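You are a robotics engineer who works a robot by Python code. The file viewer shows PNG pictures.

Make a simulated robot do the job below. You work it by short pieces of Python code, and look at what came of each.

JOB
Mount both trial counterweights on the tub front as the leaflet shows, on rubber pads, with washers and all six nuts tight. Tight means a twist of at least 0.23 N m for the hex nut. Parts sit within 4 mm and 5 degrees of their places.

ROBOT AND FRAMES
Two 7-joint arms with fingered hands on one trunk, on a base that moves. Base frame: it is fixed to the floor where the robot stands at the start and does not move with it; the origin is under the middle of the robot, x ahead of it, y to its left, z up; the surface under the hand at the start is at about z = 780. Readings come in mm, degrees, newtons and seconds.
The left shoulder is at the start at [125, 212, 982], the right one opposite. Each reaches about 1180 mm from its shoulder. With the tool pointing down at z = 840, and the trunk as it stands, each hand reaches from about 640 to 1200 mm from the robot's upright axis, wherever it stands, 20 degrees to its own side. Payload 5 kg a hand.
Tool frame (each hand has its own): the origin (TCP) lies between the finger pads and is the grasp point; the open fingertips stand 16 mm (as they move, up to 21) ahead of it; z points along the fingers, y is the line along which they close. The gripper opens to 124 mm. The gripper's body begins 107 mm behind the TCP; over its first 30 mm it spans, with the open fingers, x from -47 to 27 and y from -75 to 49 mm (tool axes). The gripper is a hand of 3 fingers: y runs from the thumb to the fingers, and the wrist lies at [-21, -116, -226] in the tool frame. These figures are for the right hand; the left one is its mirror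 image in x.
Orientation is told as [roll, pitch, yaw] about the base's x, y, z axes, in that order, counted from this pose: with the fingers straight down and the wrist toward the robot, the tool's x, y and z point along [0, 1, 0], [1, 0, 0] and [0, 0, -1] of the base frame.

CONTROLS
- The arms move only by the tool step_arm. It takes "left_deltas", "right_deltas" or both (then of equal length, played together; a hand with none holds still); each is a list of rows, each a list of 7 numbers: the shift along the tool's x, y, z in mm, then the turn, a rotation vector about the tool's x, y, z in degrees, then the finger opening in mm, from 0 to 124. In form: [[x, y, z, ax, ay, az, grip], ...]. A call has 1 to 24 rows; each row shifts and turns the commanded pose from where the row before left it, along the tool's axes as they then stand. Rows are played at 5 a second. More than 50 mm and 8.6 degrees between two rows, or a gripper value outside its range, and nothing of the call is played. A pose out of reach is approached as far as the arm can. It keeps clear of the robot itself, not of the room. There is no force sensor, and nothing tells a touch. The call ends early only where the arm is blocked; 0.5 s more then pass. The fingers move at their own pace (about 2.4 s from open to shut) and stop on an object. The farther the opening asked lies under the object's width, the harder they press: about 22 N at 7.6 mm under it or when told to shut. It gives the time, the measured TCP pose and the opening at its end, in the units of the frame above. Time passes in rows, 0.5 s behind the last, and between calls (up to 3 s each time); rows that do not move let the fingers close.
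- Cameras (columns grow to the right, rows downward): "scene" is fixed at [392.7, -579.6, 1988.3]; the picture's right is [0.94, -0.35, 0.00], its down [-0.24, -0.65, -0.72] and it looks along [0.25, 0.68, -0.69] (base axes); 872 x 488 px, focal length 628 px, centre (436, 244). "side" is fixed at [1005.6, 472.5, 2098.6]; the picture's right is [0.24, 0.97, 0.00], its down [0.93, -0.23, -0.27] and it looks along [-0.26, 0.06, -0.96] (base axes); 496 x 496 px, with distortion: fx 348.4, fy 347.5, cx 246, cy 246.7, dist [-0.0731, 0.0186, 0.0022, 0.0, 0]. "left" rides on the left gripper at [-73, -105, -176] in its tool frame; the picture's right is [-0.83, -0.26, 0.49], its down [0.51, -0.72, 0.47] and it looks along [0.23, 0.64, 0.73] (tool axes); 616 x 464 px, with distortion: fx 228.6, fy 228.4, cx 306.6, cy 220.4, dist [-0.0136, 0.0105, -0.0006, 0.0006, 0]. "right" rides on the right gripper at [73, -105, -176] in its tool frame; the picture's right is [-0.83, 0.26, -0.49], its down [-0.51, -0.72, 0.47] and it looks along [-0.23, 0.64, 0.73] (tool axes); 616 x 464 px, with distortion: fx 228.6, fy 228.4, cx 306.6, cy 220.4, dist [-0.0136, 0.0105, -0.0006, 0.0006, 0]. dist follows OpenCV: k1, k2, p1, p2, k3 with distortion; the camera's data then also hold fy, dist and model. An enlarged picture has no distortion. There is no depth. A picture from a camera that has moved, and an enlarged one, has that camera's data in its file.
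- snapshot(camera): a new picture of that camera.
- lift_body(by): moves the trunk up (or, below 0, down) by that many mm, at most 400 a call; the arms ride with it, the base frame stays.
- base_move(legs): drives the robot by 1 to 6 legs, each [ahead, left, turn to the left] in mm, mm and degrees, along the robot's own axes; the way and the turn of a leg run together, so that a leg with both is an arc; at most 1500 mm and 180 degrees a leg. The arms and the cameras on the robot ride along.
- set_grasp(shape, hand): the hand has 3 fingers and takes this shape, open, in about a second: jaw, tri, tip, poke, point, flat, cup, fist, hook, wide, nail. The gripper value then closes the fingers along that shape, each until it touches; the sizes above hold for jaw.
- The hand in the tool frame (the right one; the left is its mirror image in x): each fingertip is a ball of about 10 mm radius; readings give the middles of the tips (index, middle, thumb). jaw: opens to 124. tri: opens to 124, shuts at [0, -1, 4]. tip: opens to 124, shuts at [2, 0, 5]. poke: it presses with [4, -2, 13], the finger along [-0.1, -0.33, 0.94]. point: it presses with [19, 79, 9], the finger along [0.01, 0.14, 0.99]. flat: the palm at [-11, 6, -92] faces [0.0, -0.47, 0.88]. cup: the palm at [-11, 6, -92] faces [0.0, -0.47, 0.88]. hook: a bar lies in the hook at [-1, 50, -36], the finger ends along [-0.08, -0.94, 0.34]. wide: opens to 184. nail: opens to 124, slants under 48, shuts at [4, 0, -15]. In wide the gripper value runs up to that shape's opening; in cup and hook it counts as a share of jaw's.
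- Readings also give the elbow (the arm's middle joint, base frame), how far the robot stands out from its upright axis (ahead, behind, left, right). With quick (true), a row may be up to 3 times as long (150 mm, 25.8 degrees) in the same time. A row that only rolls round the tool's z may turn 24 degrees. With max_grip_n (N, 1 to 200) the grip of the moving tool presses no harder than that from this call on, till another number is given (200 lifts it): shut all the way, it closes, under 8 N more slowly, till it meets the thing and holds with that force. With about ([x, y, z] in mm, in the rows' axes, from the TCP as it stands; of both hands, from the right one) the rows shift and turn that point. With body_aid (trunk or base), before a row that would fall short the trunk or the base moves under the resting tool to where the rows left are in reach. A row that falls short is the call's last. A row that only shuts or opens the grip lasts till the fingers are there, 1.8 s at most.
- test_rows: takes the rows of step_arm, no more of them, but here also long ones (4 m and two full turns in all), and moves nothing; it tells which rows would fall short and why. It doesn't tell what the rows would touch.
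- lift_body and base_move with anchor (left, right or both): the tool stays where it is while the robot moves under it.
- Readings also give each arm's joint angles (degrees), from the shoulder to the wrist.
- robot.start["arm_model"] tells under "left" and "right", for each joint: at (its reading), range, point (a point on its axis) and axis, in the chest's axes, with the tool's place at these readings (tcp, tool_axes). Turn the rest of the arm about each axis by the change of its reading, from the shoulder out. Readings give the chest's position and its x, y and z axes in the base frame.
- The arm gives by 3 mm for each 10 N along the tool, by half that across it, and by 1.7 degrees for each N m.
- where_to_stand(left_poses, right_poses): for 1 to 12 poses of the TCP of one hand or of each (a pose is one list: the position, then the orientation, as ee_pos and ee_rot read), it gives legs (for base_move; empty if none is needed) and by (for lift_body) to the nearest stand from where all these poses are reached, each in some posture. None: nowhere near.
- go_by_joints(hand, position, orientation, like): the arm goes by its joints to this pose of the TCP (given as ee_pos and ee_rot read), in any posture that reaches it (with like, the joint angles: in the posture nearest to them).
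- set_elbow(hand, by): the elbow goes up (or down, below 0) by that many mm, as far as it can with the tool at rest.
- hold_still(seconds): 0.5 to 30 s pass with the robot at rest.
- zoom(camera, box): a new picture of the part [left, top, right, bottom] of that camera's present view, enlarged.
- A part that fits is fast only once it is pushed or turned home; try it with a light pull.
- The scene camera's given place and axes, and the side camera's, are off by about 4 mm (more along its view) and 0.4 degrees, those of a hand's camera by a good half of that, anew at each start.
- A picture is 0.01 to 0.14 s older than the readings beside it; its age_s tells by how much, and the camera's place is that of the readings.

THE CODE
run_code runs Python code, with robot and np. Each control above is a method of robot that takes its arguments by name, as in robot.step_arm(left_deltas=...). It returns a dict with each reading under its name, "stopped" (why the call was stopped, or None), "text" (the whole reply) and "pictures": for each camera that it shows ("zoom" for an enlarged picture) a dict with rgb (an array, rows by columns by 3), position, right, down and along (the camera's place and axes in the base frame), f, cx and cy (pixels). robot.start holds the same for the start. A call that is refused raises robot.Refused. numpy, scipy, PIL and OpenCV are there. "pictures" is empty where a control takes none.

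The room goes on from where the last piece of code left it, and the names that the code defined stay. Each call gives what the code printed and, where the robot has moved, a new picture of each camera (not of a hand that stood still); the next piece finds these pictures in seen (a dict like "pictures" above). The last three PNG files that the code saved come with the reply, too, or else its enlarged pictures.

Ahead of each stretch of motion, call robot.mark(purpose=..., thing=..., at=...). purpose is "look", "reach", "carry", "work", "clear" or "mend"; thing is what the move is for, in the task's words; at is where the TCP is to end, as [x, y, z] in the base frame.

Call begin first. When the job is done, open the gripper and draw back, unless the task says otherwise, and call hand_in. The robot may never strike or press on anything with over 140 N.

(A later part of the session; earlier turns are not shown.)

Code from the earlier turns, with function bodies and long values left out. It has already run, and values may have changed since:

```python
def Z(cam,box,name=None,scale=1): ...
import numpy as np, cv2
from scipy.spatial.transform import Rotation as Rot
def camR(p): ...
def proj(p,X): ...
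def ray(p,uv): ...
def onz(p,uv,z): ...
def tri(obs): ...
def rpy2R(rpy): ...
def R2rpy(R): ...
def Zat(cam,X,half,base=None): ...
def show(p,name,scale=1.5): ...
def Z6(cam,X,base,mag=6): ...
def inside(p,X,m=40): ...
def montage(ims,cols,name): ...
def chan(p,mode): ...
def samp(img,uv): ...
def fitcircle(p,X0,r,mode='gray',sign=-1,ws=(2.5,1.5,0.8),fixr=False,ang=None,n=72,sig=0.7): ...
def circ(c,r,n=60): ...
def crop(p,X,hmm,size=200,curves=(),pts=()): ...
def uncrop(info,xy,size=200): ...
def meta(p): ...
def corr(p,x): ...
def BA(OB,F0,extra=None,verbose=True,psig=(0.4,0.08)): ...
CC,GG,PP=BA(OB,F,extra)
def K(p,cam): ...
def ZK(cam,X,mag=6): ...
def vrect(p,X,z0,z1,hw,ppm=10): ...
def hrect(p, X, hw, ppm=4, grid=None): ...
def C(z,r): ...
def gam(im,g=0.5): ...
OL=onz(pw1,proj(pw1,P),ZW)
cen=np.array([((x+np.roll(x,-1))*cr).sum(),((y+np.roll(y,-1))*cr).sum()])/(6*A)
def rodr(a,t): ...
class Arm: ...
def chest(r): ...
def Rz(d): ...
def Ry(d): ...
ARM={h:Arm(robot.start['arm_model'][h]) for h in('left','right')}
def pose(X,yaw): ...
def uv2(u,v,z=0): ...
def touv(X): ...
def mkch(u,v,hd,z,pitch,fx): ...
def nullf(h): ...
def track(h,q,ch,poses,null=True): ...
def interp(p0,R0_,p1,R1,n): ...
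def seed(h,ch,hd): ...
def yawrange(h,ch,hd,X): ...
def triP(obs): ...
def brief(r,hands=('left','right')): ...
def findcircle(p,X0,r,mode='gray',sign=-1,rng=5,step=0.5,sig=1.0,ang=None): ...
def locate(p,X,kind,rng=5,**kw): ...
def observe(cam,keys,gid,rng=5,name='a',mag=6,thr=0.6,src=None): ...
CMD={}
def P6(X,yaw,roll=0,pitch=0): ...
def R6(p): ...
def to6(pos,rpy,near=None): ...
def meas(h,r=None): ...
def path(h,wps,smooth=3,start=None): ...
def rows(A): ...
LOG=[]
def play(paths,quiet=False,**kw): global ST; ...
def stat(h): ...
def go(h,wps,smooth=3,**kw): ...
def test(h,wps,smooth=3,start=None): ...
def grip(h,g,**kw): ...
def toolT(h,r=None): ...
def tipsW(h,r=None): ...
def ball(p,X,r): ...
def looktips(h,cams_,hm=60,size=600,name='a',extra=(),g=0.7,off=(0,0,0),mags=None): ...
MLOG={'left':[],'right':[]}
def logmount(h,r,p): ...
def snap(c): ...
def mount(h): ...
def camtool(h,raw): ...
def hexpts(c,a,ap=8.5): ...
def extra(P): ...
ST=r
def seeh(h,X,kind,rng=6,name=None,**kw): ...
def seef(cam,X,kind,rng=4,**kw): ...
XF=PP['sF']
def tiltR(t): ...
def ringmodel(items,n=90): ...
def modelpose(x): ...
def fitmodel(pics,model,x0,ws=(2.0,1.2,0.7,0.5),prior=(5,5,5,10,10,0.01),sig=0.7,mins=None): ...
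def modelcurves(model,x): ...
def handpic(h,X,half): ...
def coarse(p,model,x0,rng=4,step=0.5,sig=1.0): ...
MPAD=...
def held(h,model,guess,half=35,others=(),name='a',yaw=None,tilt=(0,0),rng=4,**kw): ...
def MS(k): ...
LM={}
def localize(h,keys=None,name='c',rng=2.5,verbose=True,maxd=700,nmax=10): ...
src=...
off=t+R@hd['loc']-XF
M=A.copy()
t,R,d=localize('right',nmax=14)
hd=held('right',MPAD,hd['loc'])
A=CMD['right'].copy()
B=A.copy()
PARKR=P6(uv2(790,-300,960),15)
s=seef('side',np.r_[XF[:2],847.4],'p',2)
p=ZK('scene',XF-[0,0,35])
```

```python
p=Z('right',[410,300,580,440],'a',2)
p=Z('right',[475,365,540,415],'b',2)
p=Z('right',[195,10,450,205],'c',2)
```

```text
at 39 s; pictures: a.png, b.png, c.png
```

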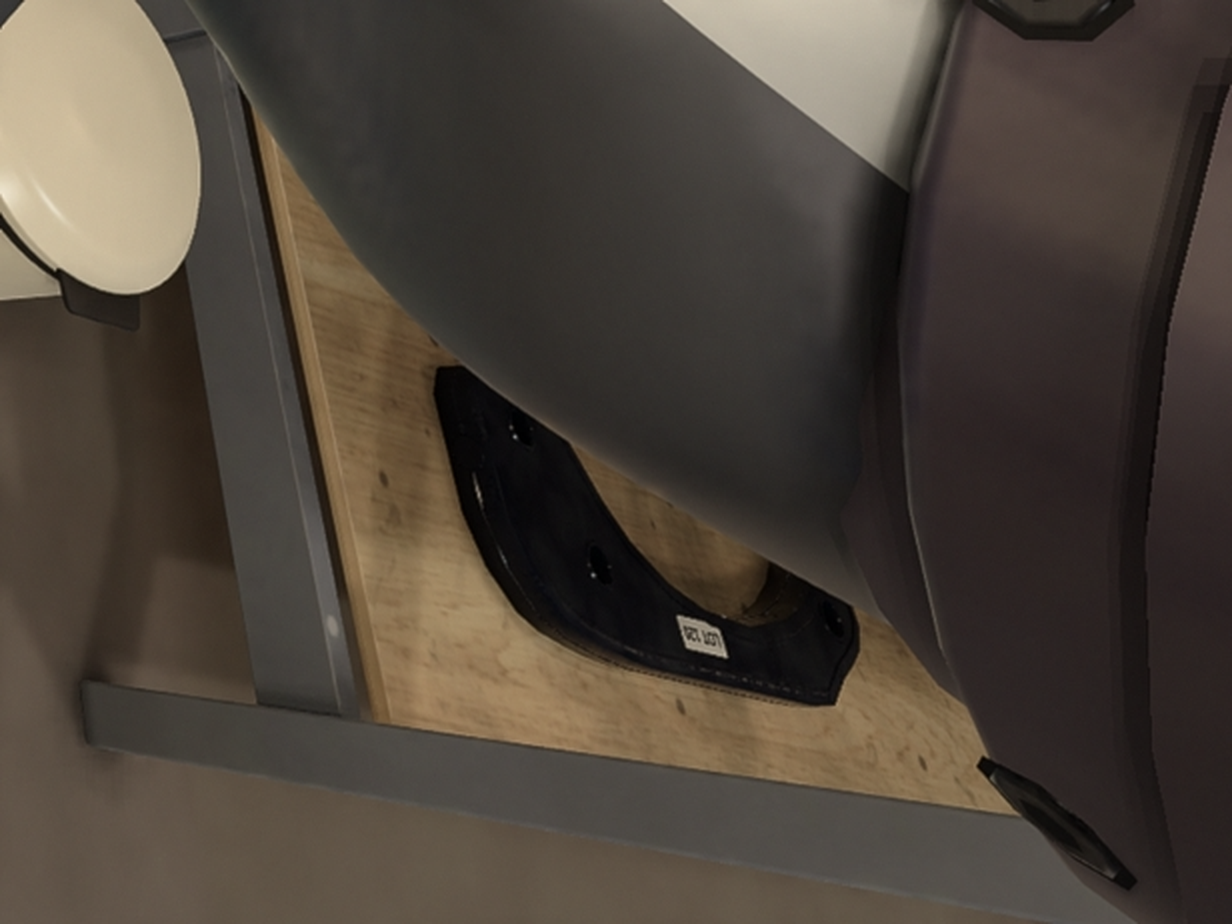

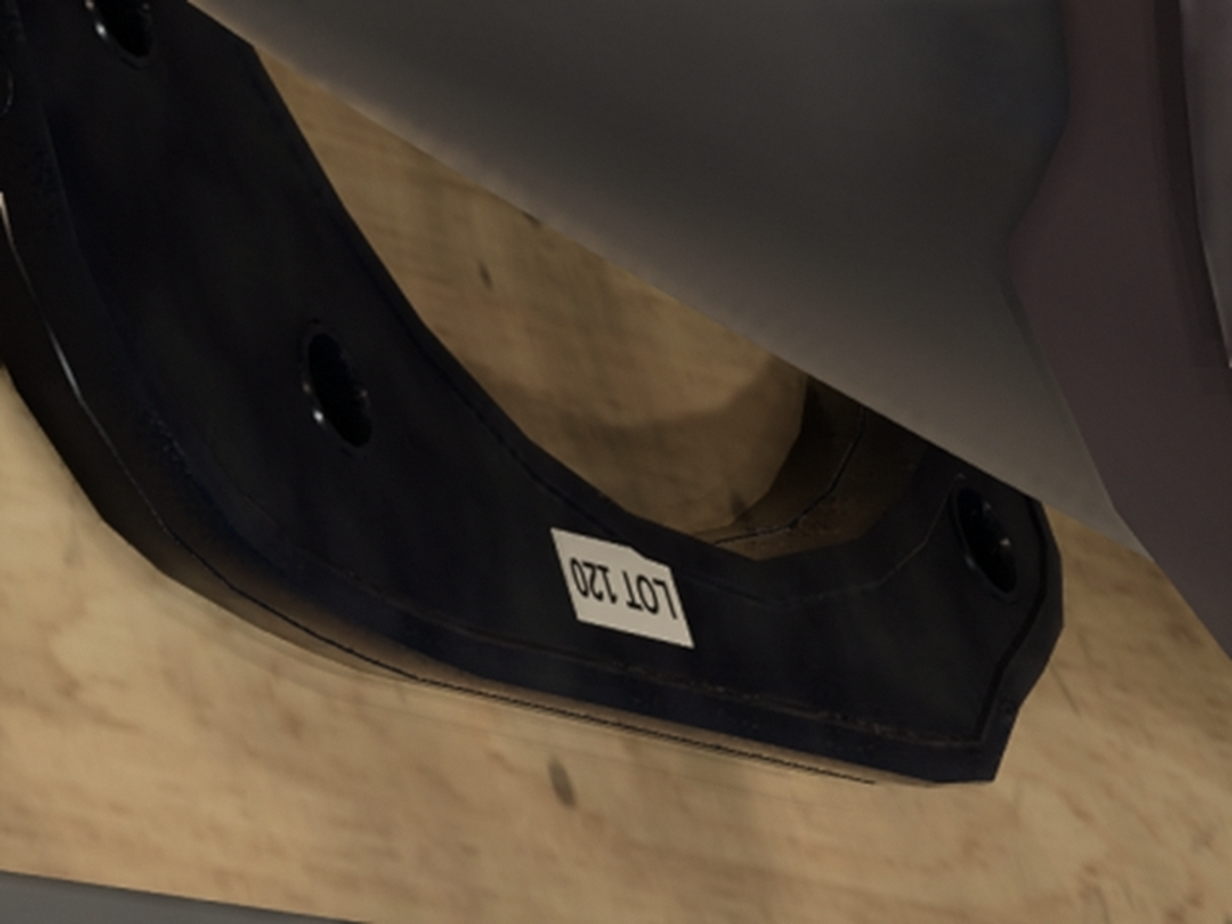

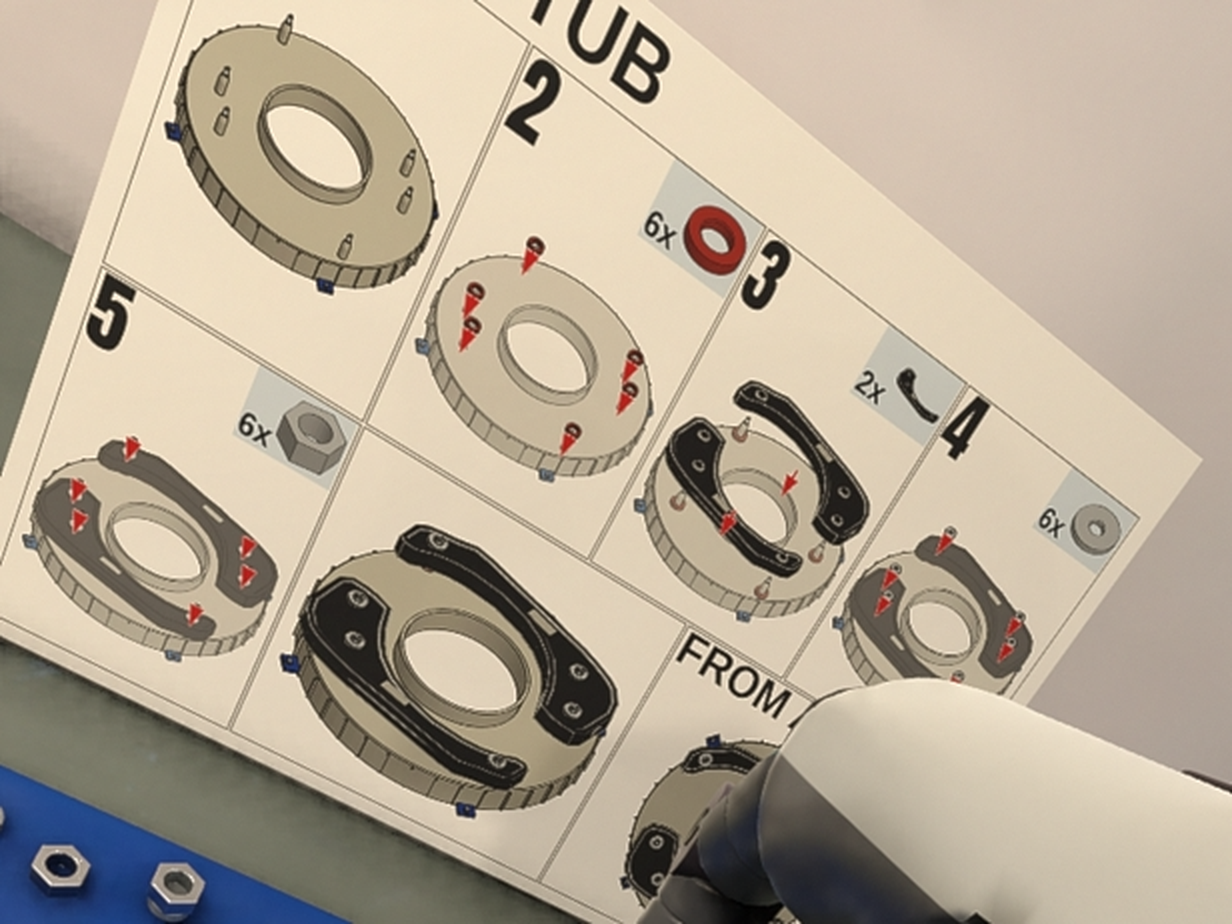

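```python
from matplotlib.path import Path as MPath
```

```text
Traceback (most recent call last):
  File "code43", line 2, in <module>
    from matplotlib.path import Path as MPath
ModuleNotFoundError: No module named 'matplotlib'
at 39 s; pictures: none, as the robot has not moved
```

```python
def rigid2(a,b):
    a=np.array(a)[:,:2]; b=np.array(b)[:,:2]; ca,cb=a.mean(0),b.mean(0); A=a-ca; B=b-cb
    th=np.degrees(np.arctan2((A[:,0]*B[:,1]-A[:,1]*B[:,0]).sum(),(A*B).sum()))
    R=Rz(th)[:2,:2]; t=cb-R@ca
    return th,t,(a@R.T+t-b)
H0=np.array([[752.06,1128.6],[656.9,1178.1],[348.25,1002.5]])
th,tt,e=rigid2(H0,[PP['H1'],PP['H2'],PP['H3']])
OLW=OL[:,:2]@Rz(th)[:2,:2].T+tt; CEN=Rz(th)[:2,:2]@cen+tt
TC=np.mean([PP['s'+k] for k in 'ABCDEF'],0); print('TC',TC)
def dpoly(poly,X): return -cv2.pointPolygonTest(poly.astype(np.float32).reshape(-1,1,2),(float(X[0]),float(X[1])),True)
def dprism(d2,z,ztop): 
    dz=z-ztop
    return np.hypot(d2,dz) if d2>0 and dz>0 else max(d2,dz)
NAILS=[(3,-35,-15,10),(0,-50,-19,11),(0,-64,-24,14),(-3,-62,-45,14),(-5,-60,-65,19),(-10,-45,-90,26),(3,34,-14,10),(2,52,-30,13),(3,68,-55,14),(5,58,-80,14),(5,50,-100,16),(-14,20,-40,13),(-15,48,-45,14),(-18,52,-75,14),(-20,50,-100,16)]
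def clear(h,T,spheres,obst):
    R=R6(T); best=(1e9,None)
    for x,y,z,r in spheres:
        X=T[:3]+R@[x if h=='right' else -x,y,z]
        for nm,f in obst.items():
            d=f(X)-r
            if d<best[0]: best=(round(d,1),nm,(x,y,z))
    return best
def padobs(c): return lambda X:dprism(np.hypot(*(X[:2]-c[:2]))-21,X[2],787.4)
base_obs={'weights':lambda X:dprism(dpoly(OLW,X)-2,X[2],860),'tub':lambda X:dprism(np.hypot(*(X[:2]-TC[:2]))-301,X[2],840)}
left=[0,2,3,4,1]
for n,i in enumerate(left):
    ob=dict(base_obs,**{'p%d'%j:padobs(PP['p%d'%j]) for j in left[n+1:]})
    out=[]
    for yaw in range(-30,91,15):
        T=P6(PP['p%d'%i],yaw); T[2]=774; T[:2]-=(R6(T)@[-3,-1,0])[:2]
        c=clear('left',T,NAILS,ob); out.append('%d:%s %s'%(yaw,c[0],c[1]))
    print(i,out)
```

```text
TC [752.24 595.54 900.64]
0 ['-30:21.7 p2', '-15:12.2 p2', '0:6.7 p2', '15:6.7 p2', '30:12.2 p2', '45:22.5 p2', '60:20.9 p1', '75:11.1 p1', '90:6.6 p1']
2 ['-30:-0.4 tub', '-15:5.3 tub', '0:15.9 tub', '15:9.3 p3', '30:6.9 p3', '45:10.2 p3', '60:18.9 p3', '75:30.9 p3', '90:35.5 tub']
3 ['-30:-19.6 tub', '-15:-9.6 tub', '0:4.5 tub', '15:21.2 tub', '30:38.9 tub', '45:46.4 tub', '60:30.3 tub', '75:14.4 tub', '90:0.4 tub']
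4 ['-30:-18.7 weights', '-15:-16.8 weights', '0:-12.6 weights', '15:-5.6 weights', '30:2.0 weights', '45:10.9 weights', '60:13.2 weights', '75:3.3 weights', '90:-3.3 weights']
1 ['-30:-19.7 weights', '-15:-9.1 weights', '0:1.9 weights', '15:12.2 weights', '30:5.5 weights', '45:-0.6 weights', '60:-15.4 weights', '75:-25.0 weights', '90:-28.6 weights']
at 39 s; pictures: none, as the robot has not moved
```

```python
def sim(h,A,q=None,null=False,every=4,ch=None):
    q=np.array(ST[h+'_joint angles'] if q is None else q); ch=ch or chest(ST)
    for i,a in enumerate(A):
        q,ep,er,pts=ARM[h].ik(a[:3],R6(a),q,ch,null=nullf(h) if null else None,gain=0.1)
        if i%every==0 or i==len(A)-1 or ep>2: print(i,a[[0,1,2,5]].round(0),'q',q.round(0),'elbow uvz',touv(pts[3]).round(0),round(pts[3][2]),'' if ep<2 else 'SHORT')
    return q
# how the right arm's own elbow choice compares with a least-motion model
q=np.array([114.8,31.9,-82.6,120.8,58.5,-94.7,85.6]); cur=np.array([647.4,651.8,1128.2,0,0,23.7,124])
for h,c,m,r_ in LOG:
    if h!='right': continue
    A=np.linspace(cur,c,12)
    for a in A: q,ep,er,pts=ARM[h].ik(a[:3],R6(a),q,chest(r_))
    if np.linalg.norm(c[:3]-cur[:3])>60: print(c[:3],q.round(0),r_['right_joint angles'],pts[3].round(0),r_['right_elbow'])
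    q=np.array(r_['right_joint angles']); cur=c
CMD['left'][:3]=[228.8,1032.7,1126.3]; CMD['left'][5]=23.6
A=path('left',[(P6(PP['p3']+[0,0,110],45),48,45),(P6(PP['p3']-[0,0,13],45),48,20),(P6(PP['p3']+[0,0,140],45),48,40),(P6(PP['sE'],10),48,45),(P6(PP['sE']-[0,0,60],10),48,45)])
sim('left',A); print(); sim('left',A,null=True)
```

```text
[958.77 -56.33 847.52] [ 93.  86. -95.  85.  71. -31.  32.] [84.0, 86.0, -85.4, 84.7, 70.4, -31.7, 31.1] [ 461. -207. 1259.] [459.0, -210.7, 1253.5]
[684.56 334.29 908.04] [ 82.  75. -80. 137.  34. -69.  75.] [85.9, 75.1, -84.5, 136.6, 33.8, -68.8, 76.2] [ 520. -158. 1207.] [523.3, -155.1, 1218.6]
[682.61 333.79 835.31] [ 80.  72. -88. 132.  24. -65.  80.] [78.8, 72.7, -86.5, 132.5, 24.7, -64.6, 79.8] [ 527. -147. 1188.] [525.8, -145.8, 1188.2]
[843.8   45.79 960.  ] [ 87.  98. -79. 112.  66. -43.  36.] [84.1, 97.4, -75.9, 111.9, 67.0, -42.6, 35.2] [ 384. -246. 1301.] [388.9, -246.3, 1303.6]
0 [ 229. 1033. 1126.   24.] q [-12.  58.  67. 134.  78. -90.  14.] elbow uvz [161. 947.] 1092 
4 [ 317.  984. 1058.   30.] q [-13.  67.  48. 139.  62. -80.  36.] elbow uvz [200. 973.] 1136 
8 [435. 920. 966.  39.] q [-18. 108.  20. 136.  42. -60.  92.] elbow uvz [407. 974.] 1379 
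12 [523. 872. 880.  45.] q [-42. 129.  33. 127.  37. -62. 118.] elbow uvz [581. 878.] 1387 
16 [523. 872. 810.  45.] q [-51. 132.  34. 123.  29. -61. 124.] elbow uvz [608. 864.] 1343 
20 [523. 872. 851.  45.] q [-46. 130.  33. 125.  33. -62. 121.] elbow uvz [593. 872.] 1370 
24 [583. 806. 923.  40.] q [-41. 139.  39. 126.  44. -62. 117.] elbow uvz [627. 820.] 1421 
28 [703. 673. 915.  29.] q [-59. 145.  63. 116.  46. -65. 101.] elbow uvz [685. 771.] 1324 SHORT
29 [732. 640. 913.  26.] q [-59. 145.  64. 115.  46. -61.  99.] elbow uvz [685. 771.] 1324 SHORT
30 [762. 607. 911.  23.] q [-59. 145.  64. 114.  45. -56.  97.] elbow uvz [685. 771.] 1325 SHORT
31 [792. 574. 909.  21.] q [-59. 145.  65. 113.  45. -52.  95.] elbow uvz [685. 771.] 1325 SHORT
32 [822. 541. 907.  18.] q [-59. 145.  65. 113.  44. -48.  93.] elbow uvz [685. 771.] 1325 SHORT
33 [852. 508. 905.  15.] q [-59. 145.  65. 112.  44. -44.  92.] elbow uvz [685. 771.] 1325 SHORT
34 [882. 475. 903.  13.] q [-59. 145.  66. 112.  43. -40.  90.] elbow uvz [685. 770.] 1326 SHORT
35 [902. 453. 891.  11.] q [-59. 145.  65. 111.  42. -38.  90.] elbow uvz [685. 771.] 1325 SHORT
36 [912. 442. 871.  10.] q [-59. 145.  64. 111.  40. -36.  91.] elbow uvz [685. 771.] 1325 SHORT
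37 [912. 442. 851.  10.] q [-59. 145.  63. 111.  38. -35.  92.] elbow uvz [685. 771.] 1324 SHORT
38 [912. 442. 841.  10.] q [-59. 145.  62. 111.  38. -35.  93.] elbow uvz [685. 771.] 1323 SHORT

0 [ 229. 1033. 1126.   24.] q [-13.  58.  67. 134.  78. -90.  14.] elbow uvz [160. 947.] 1093 
4 [ 317.  984. 1058.   30.] q [-14.  67.  48. 139.  62. -80.  36.] elbow uvz [200. 973.] 1138 
8 [435. 920. 966.  39.] q [-17. 108.  19. 136.  42. -59.  92.] elbow uvz [409. 972.] 1384 
12 [523. 872. 880.  45.] q [-43. 129.  34. 127.  37. -62. 118.] elbow uvz [579. 880.] 1384 
16 [523. 872. 810.  45.] q [-53. 131.  36. 123.  29. -62. 122.] elbow uvz [603. 870.] 1334 
20 [523. 872. 851.  45.] q [-48. 129.  36. 125.  33. -63. 118.] elbow uvz [586. 881.] 1357 
24 [583. 806. 923.  40.] q [-43. 137.  42. 126.  44. -64. 114.] elbow uvz [622. 832.] 1404 
28 [703. 673. 915.  29.] q [-64. 147.  69. 113.  45. -72.  98.] elbow uvz [696. 755.] 1287 SHORT
29 [732. 640. 913.  26.] q [-64. 147.  70. 112.  45. -67.  96.] elbow uvz [696. 755.] 1288 SHORT
30 [762. 607. 911.  23.] q [-64. 147.  70. 112.  44. -62.  94.] elbow uvz [696. 755.] 1288 SHORT
31 [792. 574. 909.  21.] q [-64. 147.  70. 111.  44. -57.  92.] elbow uvz [696. 755.] 1288 SHORT
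32 [822. 541. 907.  18.] q [-64. 147.  71. 110.  43. -52.  90.] elbow uvz [696. 755.] 1288 SHORT
33 [852. 508. 905.  15.] q [-64. 147.  71. 109.  43. -48.  89.] elbow uvz [696. 755.] 1288 SHORT
34 [882. 475. 903.  13.] q [-64. 147.  71. 109.  42. -44.  87.] elbow uvz [696. 755.] 1288 SHORT
35 [902. 453. 891.  11.] q [-64. 147.  70. 108.  41. -41.  87.] elbow uvz [696. 755.] 1288 SHORT
36 [912. 442. 871.  10.] q [-64. 147.  69. 108.  39. -39.  88.] elbow uvz [696. 755.] 1287 SHORT
37 [912. 442. 851.  10.] q [-64. 147.  67. 108.  38. -38.  89.] elbow uvz [696. 756.] 1286 SHORT
38 [912. 442. 841.  10.] q [-64. 147.  67. 108.  37. -37.  90.] elbow uvz [696. 756.] 1286 SHORT
at 39 s; pictures: none, as the robot has not moved
```

```python
ch=chest(ST)
def postures(h,T,ch,q0):
    q=np.array(q0,float)
    for _ in range(6): q,ep,er,pts=ARM[h].ik(T[:3],R6(T),q,ch)
    return q,ep,pts
T=P6(PP['p3']+[0,0,140],45); T[:2]-=(R6(T)@[-3,-1,0])[:2]; T[:2]+=[-20,10]
for q0 in [[60,75,-75,125,30,-65,70],[80,80,-85,125,35,-65,75],[40,65,-65,125,20,-70,70]]:
    q1,ep,pts=postures('left',T,ch,q0); print(q1.round(0),ep,touv(pts[3]).round(0),pts[3][2].round(0))
q1,ep,pts=postures('left',T,ch,[60,75,-75,125,30,-65,70])
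qa=np.array(ST['left_joint angles'])
for s in np.linspace(0,1,9):
    P,Q,pts,_=ARM['left'].fk(qa+(q1-qa)*s,ch); print(touv(P).round(0),P[2].round(0),R2rpy(Q).round(0),'elbow',touv(pts[3]).round(0),pts[3][2].round(0))
A=path('left',[(P6(PP['p3']-[0,0,13],45),48,20),(P6(PP['p3']+[0,0,140],45),48,40),(P6(PP['sE'],10),48,45),(P6(PP['sE']-[0,0,60],10),48,45),(P6(PP['p0']+[0,0,100],45),48,45),(P6(PP['p0']-[0,0,13],45),48,45),(P6(PP['sA']-[0,0,60],24),48,45)],start=np.r_[T,48])
sim('left',A,q=q1)
```

```text
[ 73.  67. -64. 131.  35. -86.  83.] 0.033634239951869 [453. 951.] 1157.0
[ 87.  69. -79. 131.  37. -82.  87.] 0.03640972612729738 [464. 955.] 1197.0
[ 60.  64. -48. 131.  33. -89.  77.] 7.765452162321207e-05 [440. 939.] 1109.0
[628. 851.] 1127.0 [ 0. -0. 24.] elbow [161. 947.] 1093.0
[673. 808.] 1092.0 [-4.  2. 26.] elbow [208. 949.] 1074.0
[713. 761.] 1063.0 [-7.  3. 28.] elbow [255. 949.] 1064.0
[746. 714.] 1038.0 [-8.  5. 30.] elbow [300. 949.] 1064.0
[772. 671.] 1016.0 [-8.  6. 32.] elbow [342. 948.] 1071.0
[790. 636.] 994.0 [-7.  6. 35.] elbow [379. 948.] 1086.0
[803. 613.] 972.0 [-5.  5. 38.] elbow [410. 948.] 1106.0
[812. 602.] 949.0 [-2.  3. 41.] elbow [435. 949.] 1130.0
[817. 606.] 927.0 [ 0.  0. 45.] elbow [453. 951.] 1157.0
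0 [502. 885. 927.  45.] q [ 73.  67. -64. 131.  35. -86.  83.] elbow uvz [453. 951.] 1157 
4 [510. 880. 870.  45.] q [ 70.  65. -67. 128.  29. -82.  84.] elbow uvz [457. 940.] 1132 
8 [520. 874. 794.  45.] q [ 65.  61. -70. 122.  22. -78.  87.] elbow uvz [463. 923.] 1097 
12 [523. 872. 889.  45.] q [ 72.  63. -66. 128.  31. -85.  84.] elbow uvz [472. 933.] 1130 
16 [613. 773. 921.  37.] q [ 78.  48. -67. 123.  32. -92.  79.] elbow uvz [570. 852.] 1095 
20 [732. 640. 913.  26.] q [ 83.  28. -72. 109.  30. -90.  73.] elbow uvz [662. 717.] 1072 
24 [852. 508. 905.  15.] q [ 87.  10. -75.  87.  31. -82.  64.] elbow uvz [711. 566.] 1083 
28 [900. 450. 852.  11.] q [ 86.   1. -77.  73.  30. -73.  60.] elbow uvz [707. 494.] 1073 
32 [767. 542. 853.  19.] q [ 81.  18. -77. 100.  25. -85.  72.] elbow uvz [677. 637.] 1044 
36 [621. 642. 866.  29.] q [ 76.  36. -75. 123.  24. -94.  81.] elbow uvz [608. 775.] 1044 
40 [476. 742. 878.  38.] q [ 70.  57. -72. 139.  23. -94.  89.] elbow uvz [495. 904.] 1090 
42 [403. 792. 884.  43.] q [ 59.  67. -63. 143.  24. -90.  89.] elbow uvz [417. 951.] 1119 SHORT
43 [379. 809. 874.  44.] q [ 50.  70. -55. 143.  23. -87.  88.] elbow uvz [381. 962.] 1122 SHORT
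44 [367. 817. 850.  45.] q [ 43.  72. -53. 143.  18. -85.  90.] elbow uvz [358. 967.] 1123 SHORT
48 [423. 764. 796.  38.] q [ 44.  60. -58. 138.  10. -86.  83.] elbow uvz [390. 921.] 1040 
52 [526. 668. 837.  25.] q [ 55.  43. -61. 133.  15. -93.  70.] elbow uvz [490. 827.] 979 
53 [535. 659. 841.  24.] q [ 56.  42. -61. 132.  15. -93.  69.] elbow uvz [499. 817.] 977
at 39 s; pictures: none, as the robot has not moved
```

```python
robot.mark(purpose='reach',thing='rubber pad',at=[float(PP['p3'][0]),float(PP['p3'][1]),775.])
ST=robot.set_grasp(shape='nail',hand='left')
q1,ep,pts=postures('left',T,ch,[95,70,-87,131,39,-80,89]); print(q1)
r=robot.go_by_joints(hand='left',position=[float(v) for v in T[:3]],orientation=[0,0,45.],like=[float(v) for v in q1]); ST=r
CMD['left']=np.r_[T,124]; stat('left'); print(r['stopped'])
raw=snap('left'); logmount('left',ST,raw)
t,R,d=localize('left'); print(R2rpy(R))
```

```text
[ 94.24  69.32 -87.79 130.99  37.4  -80.51  89.45]
t 46.9 left at [502.3  883.5  927.1   -0.07  -0.07  44.9 ] err [ 0.7  -1.28 -0.3  -0.07 -0.07 -0.1 ] grip 116.6 tips [[-0.3, 71.0, 3.1], [13.0, -4.0, -56.2], [0.0, -73.2, 2.4]] q [90.5, 69.2, -84.2, 130.8, 36.9, -80.7, 88.5] elbow [41.9, 1063.3, 1211.4]
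None
localize left shift [ 0.78 -1.72 -0.95] +- [0.1  0.09 0.18] {'sB': 0.8, 'bB': 0.3, 'p2': 0.3, 'p3': 0.5, 'p0': 0.7, 'p1': 0.2, 'sC': 1.1, 'bC': 0.8} tool [503.11 883.84 926.36] -cmd [ 1.51 -0.94 -1.04]
[-0.27  0.08 44.84]
at 55 s; pictures: scene, left, side, c.png
```

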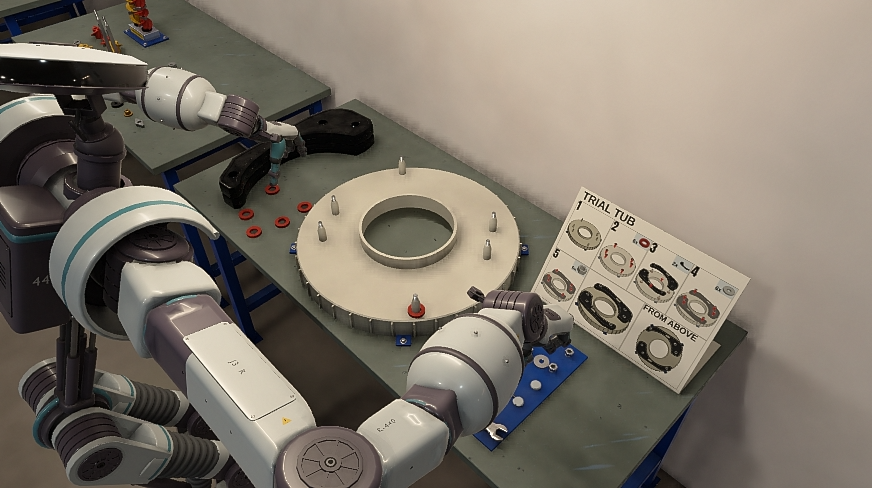

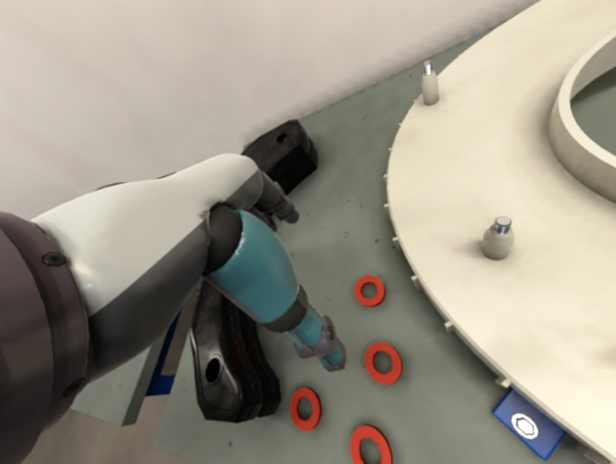

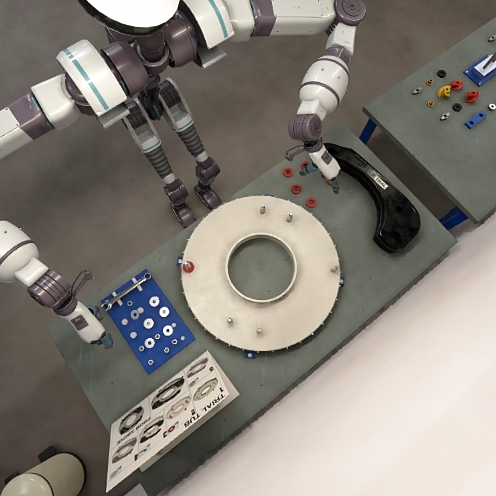

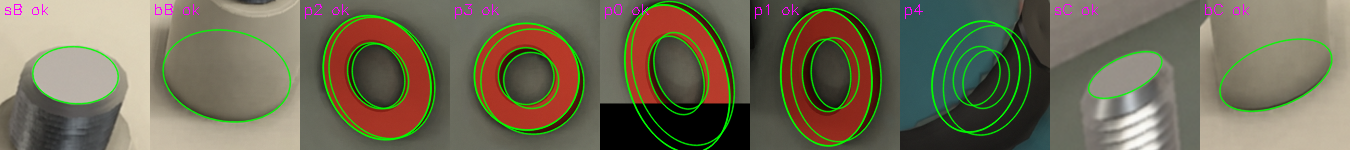

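```python
BIAS={'left':t-CMD['left'][:3],'right':np.array([1.8,0.3,2.8])}
def cmdfor(h,X,yaw,loc,z=None):
    T=P6(X,yaw); T[:3]=np.array(X)-R6(T)@np.array(loc,float)
    if z is not None: T[2]=z
    T[:3]-=BIAS[h]; return T
def relocal(h,**kw):
    t,R,d=localize(h,**kw); BIAS[h]=t-CMD[h][:3]; return t,R
PADLOC={'left':np.array([-3.0,-1.0,-12.]),'right':np.array([3.,-1,-12])}
G=cmdfor('left',PP['p3'],45,PADLOC['left'],z=797)
A=G.copy(); A[2]+=40
go('left',[(A,48,25),(G,48,14)])
t,R=relocal('left'); print('pad in tool',R.T@(PP['p3']-t))
raw=snap('left'); logmount('left',ST,raw)
for hh in MLOG:
    for tt_,R_ in MLOG[hh]: print(hh,tt_,np.degrees(Rot.from_matrix(R_@mount(hh)[1].T).as_rotvec()))
looktips('left',['left','scene','side'],50,600,g=0.6)
```

```text
t 59.3 left at [520.6  876.2  800.3   -0.07  -0.07  44.9 ] err [ 0.52  0.48  2.26 -0.07 -0.07 -0.1 ] grip 48.2 tips [[-2.9, 34.2, -14.5], [13.0, -4.0, -56.2], [-4.2, -35.7, -16.4]] q [81.5, 62.7, -89.2, 121.7, 24.6, -74.2, 94.3] elbow [73.3, 1050.8, 1155.6]
localize left shift [ 0.27 -2.25 -1.53] +- [0.12 0.1  0.16] {'sB': 0.5, 'bB': 0.6, 'p2': 0.3, 'p3': 0.5, 'bC': 0.9} tool [521.19 874.53 798.75] -cmd [ 1.11 -1.2   0.71]
pad in tool [-3.05 -0.52 11.37]
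left [ -72.  -105.5 -175. ] [ 0.   -0.04  0.04]
left [ -70.56 -103.61 -176.48] [-0.01 -0.18  0.04]
left [ -71.91 -104.53 -176.17] [-0.02 -0.13  0.07]
right [  74.33 -105.36 -176.2 ] [-0.14  0.05  0.13]
right [  70.95 -105.55 -176.49] [ 0.03 -0.04  0.  ]
right [  71.53 -106.37 -175.36] [ 0.03 -0.01 -0.12]
right [  73.18 -104.98 -176.53] [ 0.03  0.01 -0.  ]
right [  73.13 -104.08 -175.36] [-0.   -0.12  0.06]
right [  73.97 -104.41 -175.76] [-0.03 -0.01 -0.09]
right [  73.76 -106.64 -176.46] [ 0.02 -0.11  0.1 ]
right [  72.86 -106.1  -175.43] [ 0.08 -0.12  0.07]
at 59 s; pictures: scene, left, side, c.png, a.png
```

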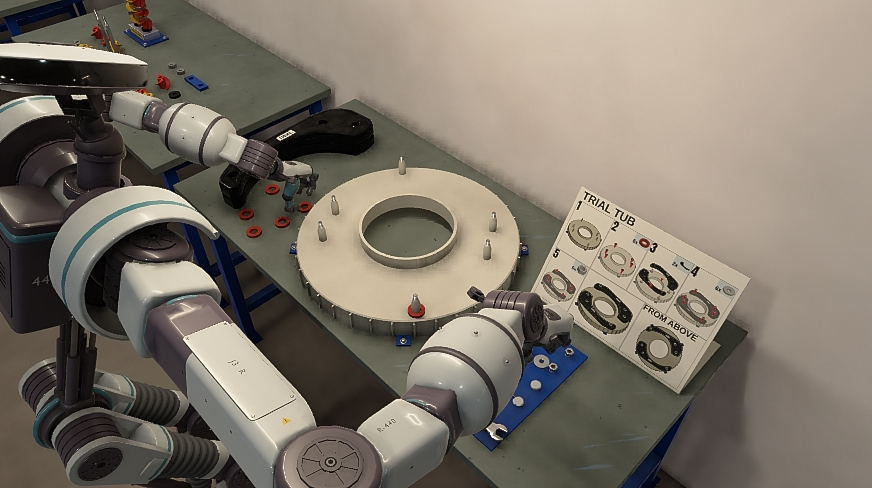

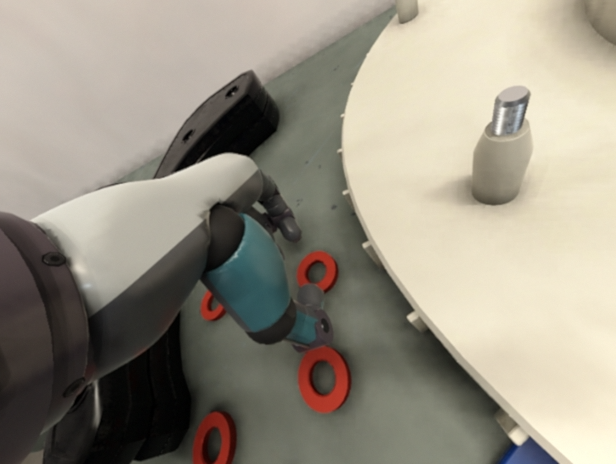

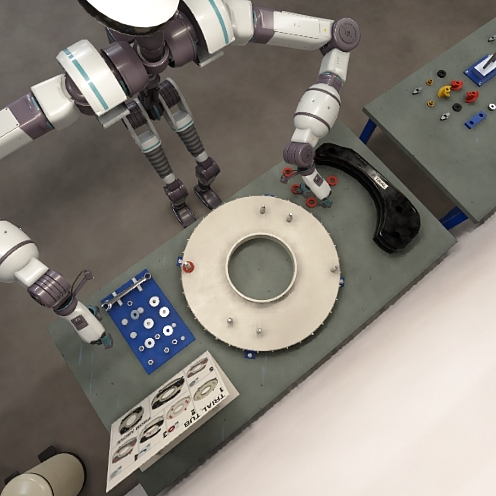

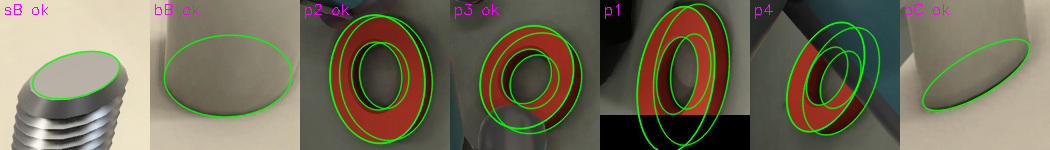

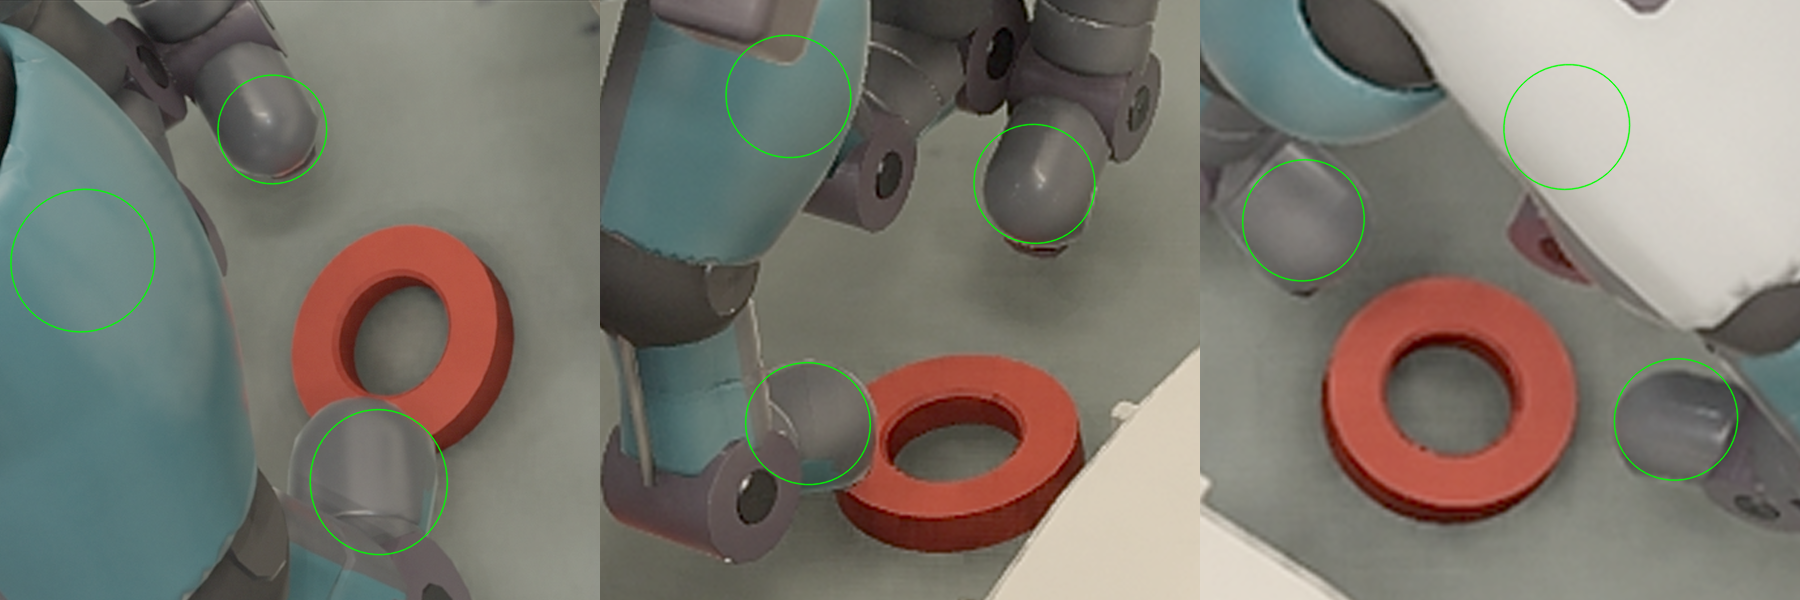

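```python
PADLOC['left']=np.array([-3.4,-1.0,-12.])
def f3(T): return [round(float(v),1) for v in T[:3]]
def pad_take(h,k,yaw):
    G=cmdfor(h,PP[k],yaw,PADLOC[h],z=773.8); A=G.copy(); A[2]+=7
    go(h,[(A,48,9),(G,48,4)],smooth=2)
    grip(h,0,max_grip_n=6)
    LM.pop(k,None)
    w=ST[h+'_grip_width']
    assert 30<w<40, w
def pad_carry(h,sk,yaw,via=None):
    X=PP['s'+sk]; T=cmdfor(h,X+[0,0,19],yaw,PADLOC[h])
    robot.mark(purpose='carry',thing='rubber pad',at=f3(T-[0,0,70,0,0,0]))
    A=CMD[h].copy(); A[2]+=24
    dxy=T[:2]-A[:2]; L=np.linalg.norm(dxy); e=dxy/L
    B=A.copy(); B[2]=870; B[:2]+=e*5
    Cc=T.copy(); Cc[:2]=A[:2]+e*min(70,L*0.4); Cc[2]=925; Cc[5]=A[5]+(yaw-A[5])*0.3
    D=T.copy(); D[:2]-=e*25; D[2]=922
    go(h,[(A,0,8),(B,0,30),(Cc,0,40),(D,0,45),(T,0,20)] if via is None else [(A,0,8)]+[(v,0,35) for v in via]+[(D,0,45),(T,0,20)])
    hd=held(h,MPAD,PADLOC[h]); t,R=relocal(h,nmax=12)
    off=t+R@hd['loc']-X; print('pad - stud top',off)
    return hd,off
pad_take('left','p3',45)
hd,off=pad_carry('left','E',10)
```

```text
t 60.5 left at [520.8  877.8  775.4   -0.07  -0.35  44.9 ] err [ 0.59  1.54  2.31 -0.07 -0.35 -0.1 ] grip 48.3 tips [[-3.5, 32.2, -14.8], [13.0, -4.0, -56.2], [-4.2, -35.7, -16.4]] q [79.3, 61.8, -89.5, 119.6, 22.1, -72.6, 95.3] elbow [71.6, 1045.3, 1145.0]
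t 62.0 left at [520.9  877.7  774.9   -0.14  -0.28  44.9 ] err [ 0.69  1.44  1.81 -0.14 -0.28 -0.1 ] grip 35.7 tips [[-3.6, 26.7, -14.6], [12.7, -5.2, -64.0], [-3.4, -29.2, -17.6]] q [79.3, 61.8, -89.5, 119.6, 22.2, -72.5, 95.3] elbow [76.9, 1044.4, 1144.8]
t 67.3 left at [912.1  446.5  907.6   -0.13   0.18  10.4 ] err [ 0.81  0.26  0.68 -0.13  0.18  0.4 ] grip 34.6 tips [[-3.6, 26.7, -14.6], [12.5, -1.9, -70.7], [-3.3, -27.4, -17.0]] q [96.7, 1.2, -86.3, 73.0, 41.0, -70.0, 64.4] elbow [471.0, 749.7, 1155.2]
held: tool [-3.26  3.73 -8.9 ] tilt [ 1.14 -3.67] yaw -0.0 fit 0.47
localize left shift [-1.93  0.11 -0.45] +- [0.17 0.17 0.28] {'bE': 0.6, 'n3': 0.3, 'n4': 0.1, 'bC': 0.4} tool [911.83 445.38 907.04] -cmd [ 0.53 -0.87  0.12]
pad - stud top [ 4.09  1.32 15.31]
at 67 s; pictures: scene, left, side, a.png, c.png
```

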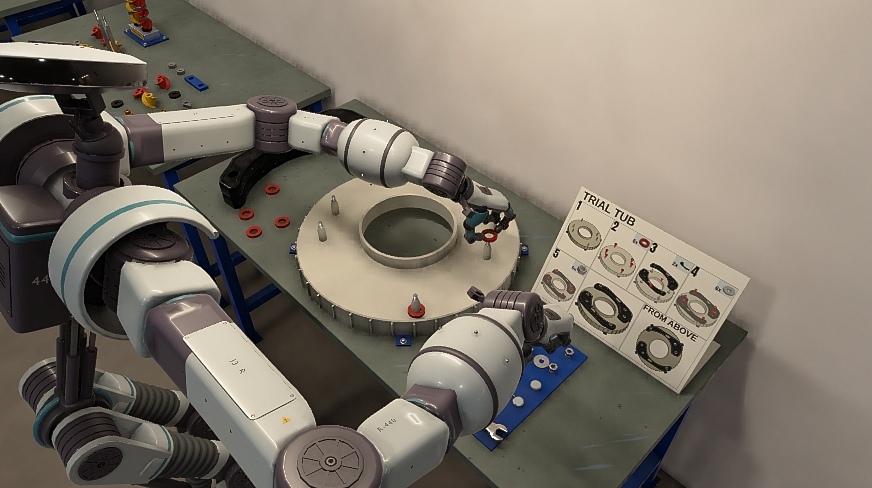

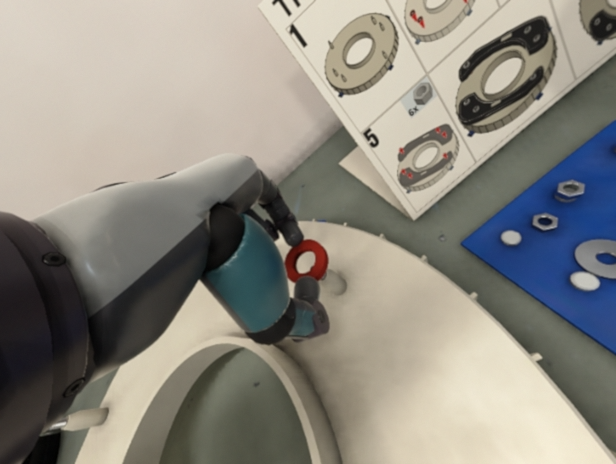

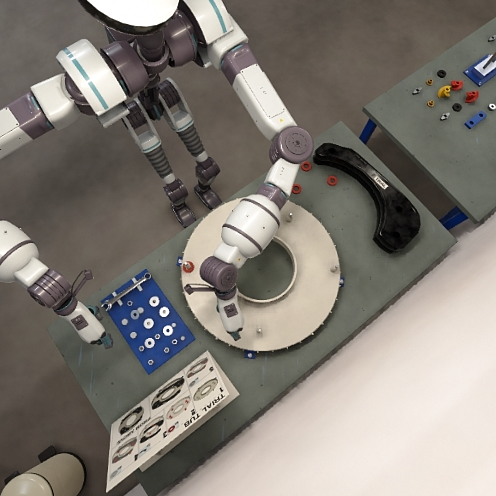

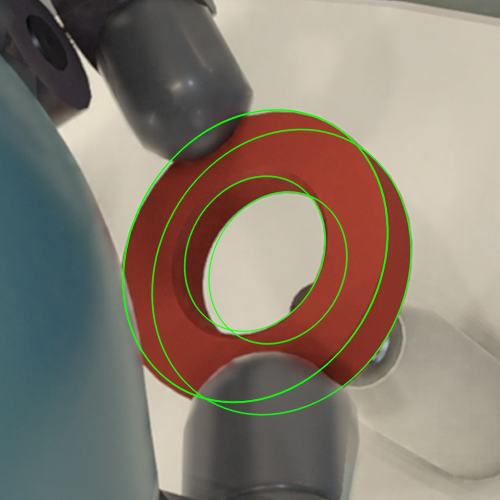

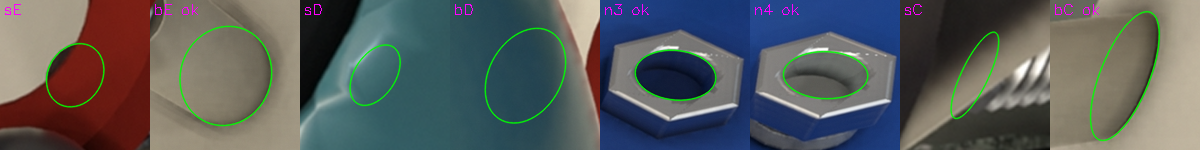

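```python
def held(h,model,guess,half=35,others=(),name='a',yaw=None,tilt=(0,0),rng=4,shift=None,starts=(-4,0,4),tilts=((0,0),),**kw):
    raw=snap(h); tc,Rc=camtool(h,raw)
    if shift is not None: tc=tc+shift
    X=tc+Rc@np.array(guess,float)
    p,_=handpic(h,X,half)
    if shift is not None: p['position']=p['position']+shift
    pics=[p]+[ZK(c,X) for c in others]
    e=(X-p['position'])/np.linalg.norm(X-p['position']); best=None
    for s in starts:
      for tl in tilts:
        x0,_=coarse(p,model,np.r_[X+s*e,np.array(tilt)+tl,yaw or 0],rng)
        x,fr=fitmodel(pics,model,x0,**dict(dict(ws=(2.0,2.0,1.5,1.2,1.0,0.7,0.5)),**kw))
        if best is None or fr>best[1]: best=(x,fr)
    x,fr=best
    im=[gam(crop(q,x[:3],half,500,modelcurves(model,x))[0],0.7) for q in pics]
    if name: montage(im,len(pics),name)
    loc=Rc.T@(x[:3]-tc); print('held: tool',loc,'tilt',x[3:5],'yaw',x[5].round(1),'fit',round(fr,2))
    return dict(x=x,loc=loc,fr=fr,tc=tc,Rc=Rc,p=p,ims=im)
t,R,d=localize('left',nmax=12,name=None)
hd=held('left',MPAD,PADLOC['left'],shift=d)
hd2=held('left',MPAD,PADLOC['left'],shift=d,others=['scene'],name='b')
print(hd['x'][:3]-PP['sE'],hd2['x'][:3]-PP['sE'])
```

```text
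localize left shift [-1.93  0.11 -0.45] +- [0.17 0.17 0.28] {'bE': 0.6, 'n3': 0.3, 'n4': 0.1, 'bC': 0.4} tool [911.83 445.38 907.05] -cmd [ 0.53 -0.87  0.13]
held: tool [-3.19  3.78 -8.72] tilt [ 1.53 -4.13] yaw -0.0 fit 0.49
held: tool [ -4.5    1.08 -12.81] tilt [-0.08  0.44] yaw -0.0 fit 0.49
[ 4.12  1.41 15.13] [ 1.71 -0.36 19.23]
at 67 s; pictures: a.png, b.png
```

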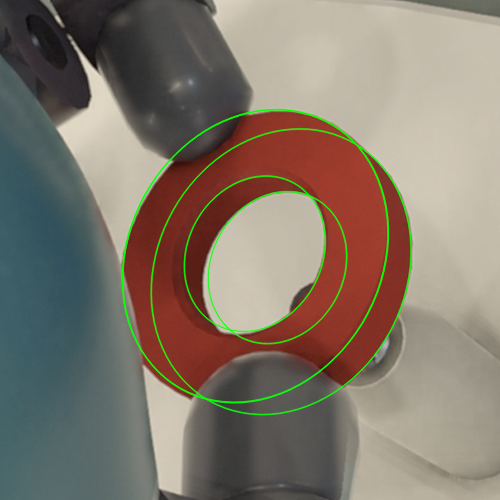

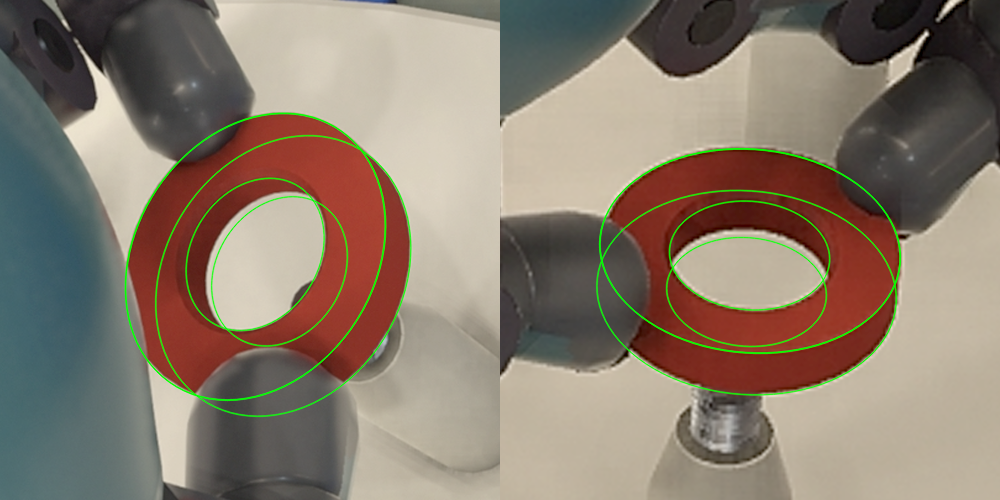

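```python
MPAD=ringmodel([(21,0,'red',-1,'far'),(21,0,'r',-1,'near'),(21,-8,'red',-1,'near'),(11.25,-6.9,'red',1,'far'),(11.25,-1,'red',1,'near')])
for k in list(LM):
    if k[0]=='p': LM[k]=(LM[k][0],MPAD,30)
hd=held('left',MPAD,PADLOC['left'],shift=d,name=None)
hd2=held('left',MPAD,PADLOC['left'],shift=d,others=['scene'],name='b')
off=hd2['x'][:3]-PP['sE']; print(off)
def pad_set(h,sk,off):
    A=CMD[h].copy(); A[:2]-=off[:2]; A[2]-=max(off[2]-12,1)
    B=A.copy(); B[2]=CMD[h][2]-off[2]-(900.6-848.6)
    M=A.copy(); M[2]=B[2]+30
    go(h,[(A,0,8),(M,0,10),(B,0,8)],smooth=2)
    m=meas(h); assert m[2]-CMD[h][2]<6, 'stuck'
    LM.pop('b'+sk,None)
def pad_next(h,k,yaw,g=48):
    A=CMD[h].copy(); B=A.copy(); B[2]=922
    robot.mark(purpose='clear',thing='rubber pad',at=f3(B))
    G=cmdfor(h,PP[k],yaw,PADLOC[h],z=797)
    e=G[:2]-A[:2]; L=np.linalg.norm(e); e/=L
    Cc=G.copy(); Cc[:2]-=e*min(60,L*0.4); Cc[2]=925; Cc[5]=A[5]+(yaw-A[5])*0.85
    D=G.copy(); D[2]=865
    P=path(h,[(A,47,10,8,2),(B,47,28),(Cc,g,45),(D,g,40),(G,g,20)])
    i=int(np.argmax(P[:,2]>=B[2]-3))
    # one flowing path; the mark changes where the hand has cleared the stud
    play({h:P[:i+1]},quiet=True)
    robot.mark(purpose='reach',thing='rubber pad',at=f3(G-[0,0,23,0,0,0]))
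    play({h:P[i:]})
    t,R=relocal(h,nmax=10); print('pad in tool',R.T@(PP[k]-t))
def chkpad(sk):
    X=np.r_[PP['s'+sk][:2],847.4]; ims=[]
    for cam in('side','scene'):
        p=ZK(cam,X); ims.append(crop(p,X+[0,0,10],45,400,modelcurves(MPAD,np.r_[X,0,0,0])[:3:2])[0])
    return ims
pad_set('left','E',off)
pad_next('left','p2',20)
montage(chkpad('E'),2,'a')
```

```text
held: tool [ -3.78   2.55 -10.69] tilt [ 1.33 -1.  ] yaw 0.0 fit 0.67
held: tool [ -4.47   1.04 -13.09] tilt [ 0.69 -0.2 ] yaw -0.0 fit 0.61
[ 1.66 -0.33 19.51]
t 69.6 left at [908.8  447.7  837.6   -0.21   0.06  10.4 ] err [-0.83  1.13  2.19 -0.21  0.06  0.4 ] grip 34.2 tips [[-4.6, 25.7, -14.5], [12.5, -1.9, -70.7], [-3.1, -27.6, -16.8]] q [92.2, 0.6, -88.5, 69.6, 37.1, -65.5, 65.5] elbow [463.3, 740.6, 1117.8]
t 77.4 left at [449.4  834.5  795.2    0.19   0.07  20.2 ] err [ 0.86  0.48 -1.68  0.19  0.07  0.2 ] grip 47.9 tips [[-2.5, 33.4, -14.9], [13.4, -4.8, -56.9], [-3.2, -33.4, -17.3]] q [77.8, 72.1, -91.8, 130.0, 19.7, -57.1, 77.3] elbow [-2.3, 1053.8, 1181.0]
localize left shift [ 1.24  0.04 -1.1 ] +- [0.11 0.1  0.13] {'p0': 0.5, 'bA': 0.7, 'p2': 0.2, 'sB': 0.3, 'p1': 0.3, 'bB': 0.4, 'bC': 0.4} tool [450.19 834.54 794.9 ] -cmd [ 1.65  0.52 -1.98]
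pad in tool [-4.33 -2.54  7.48]
at 77 s; pictures: scene, left, side, b.png, c.png, a.png
```

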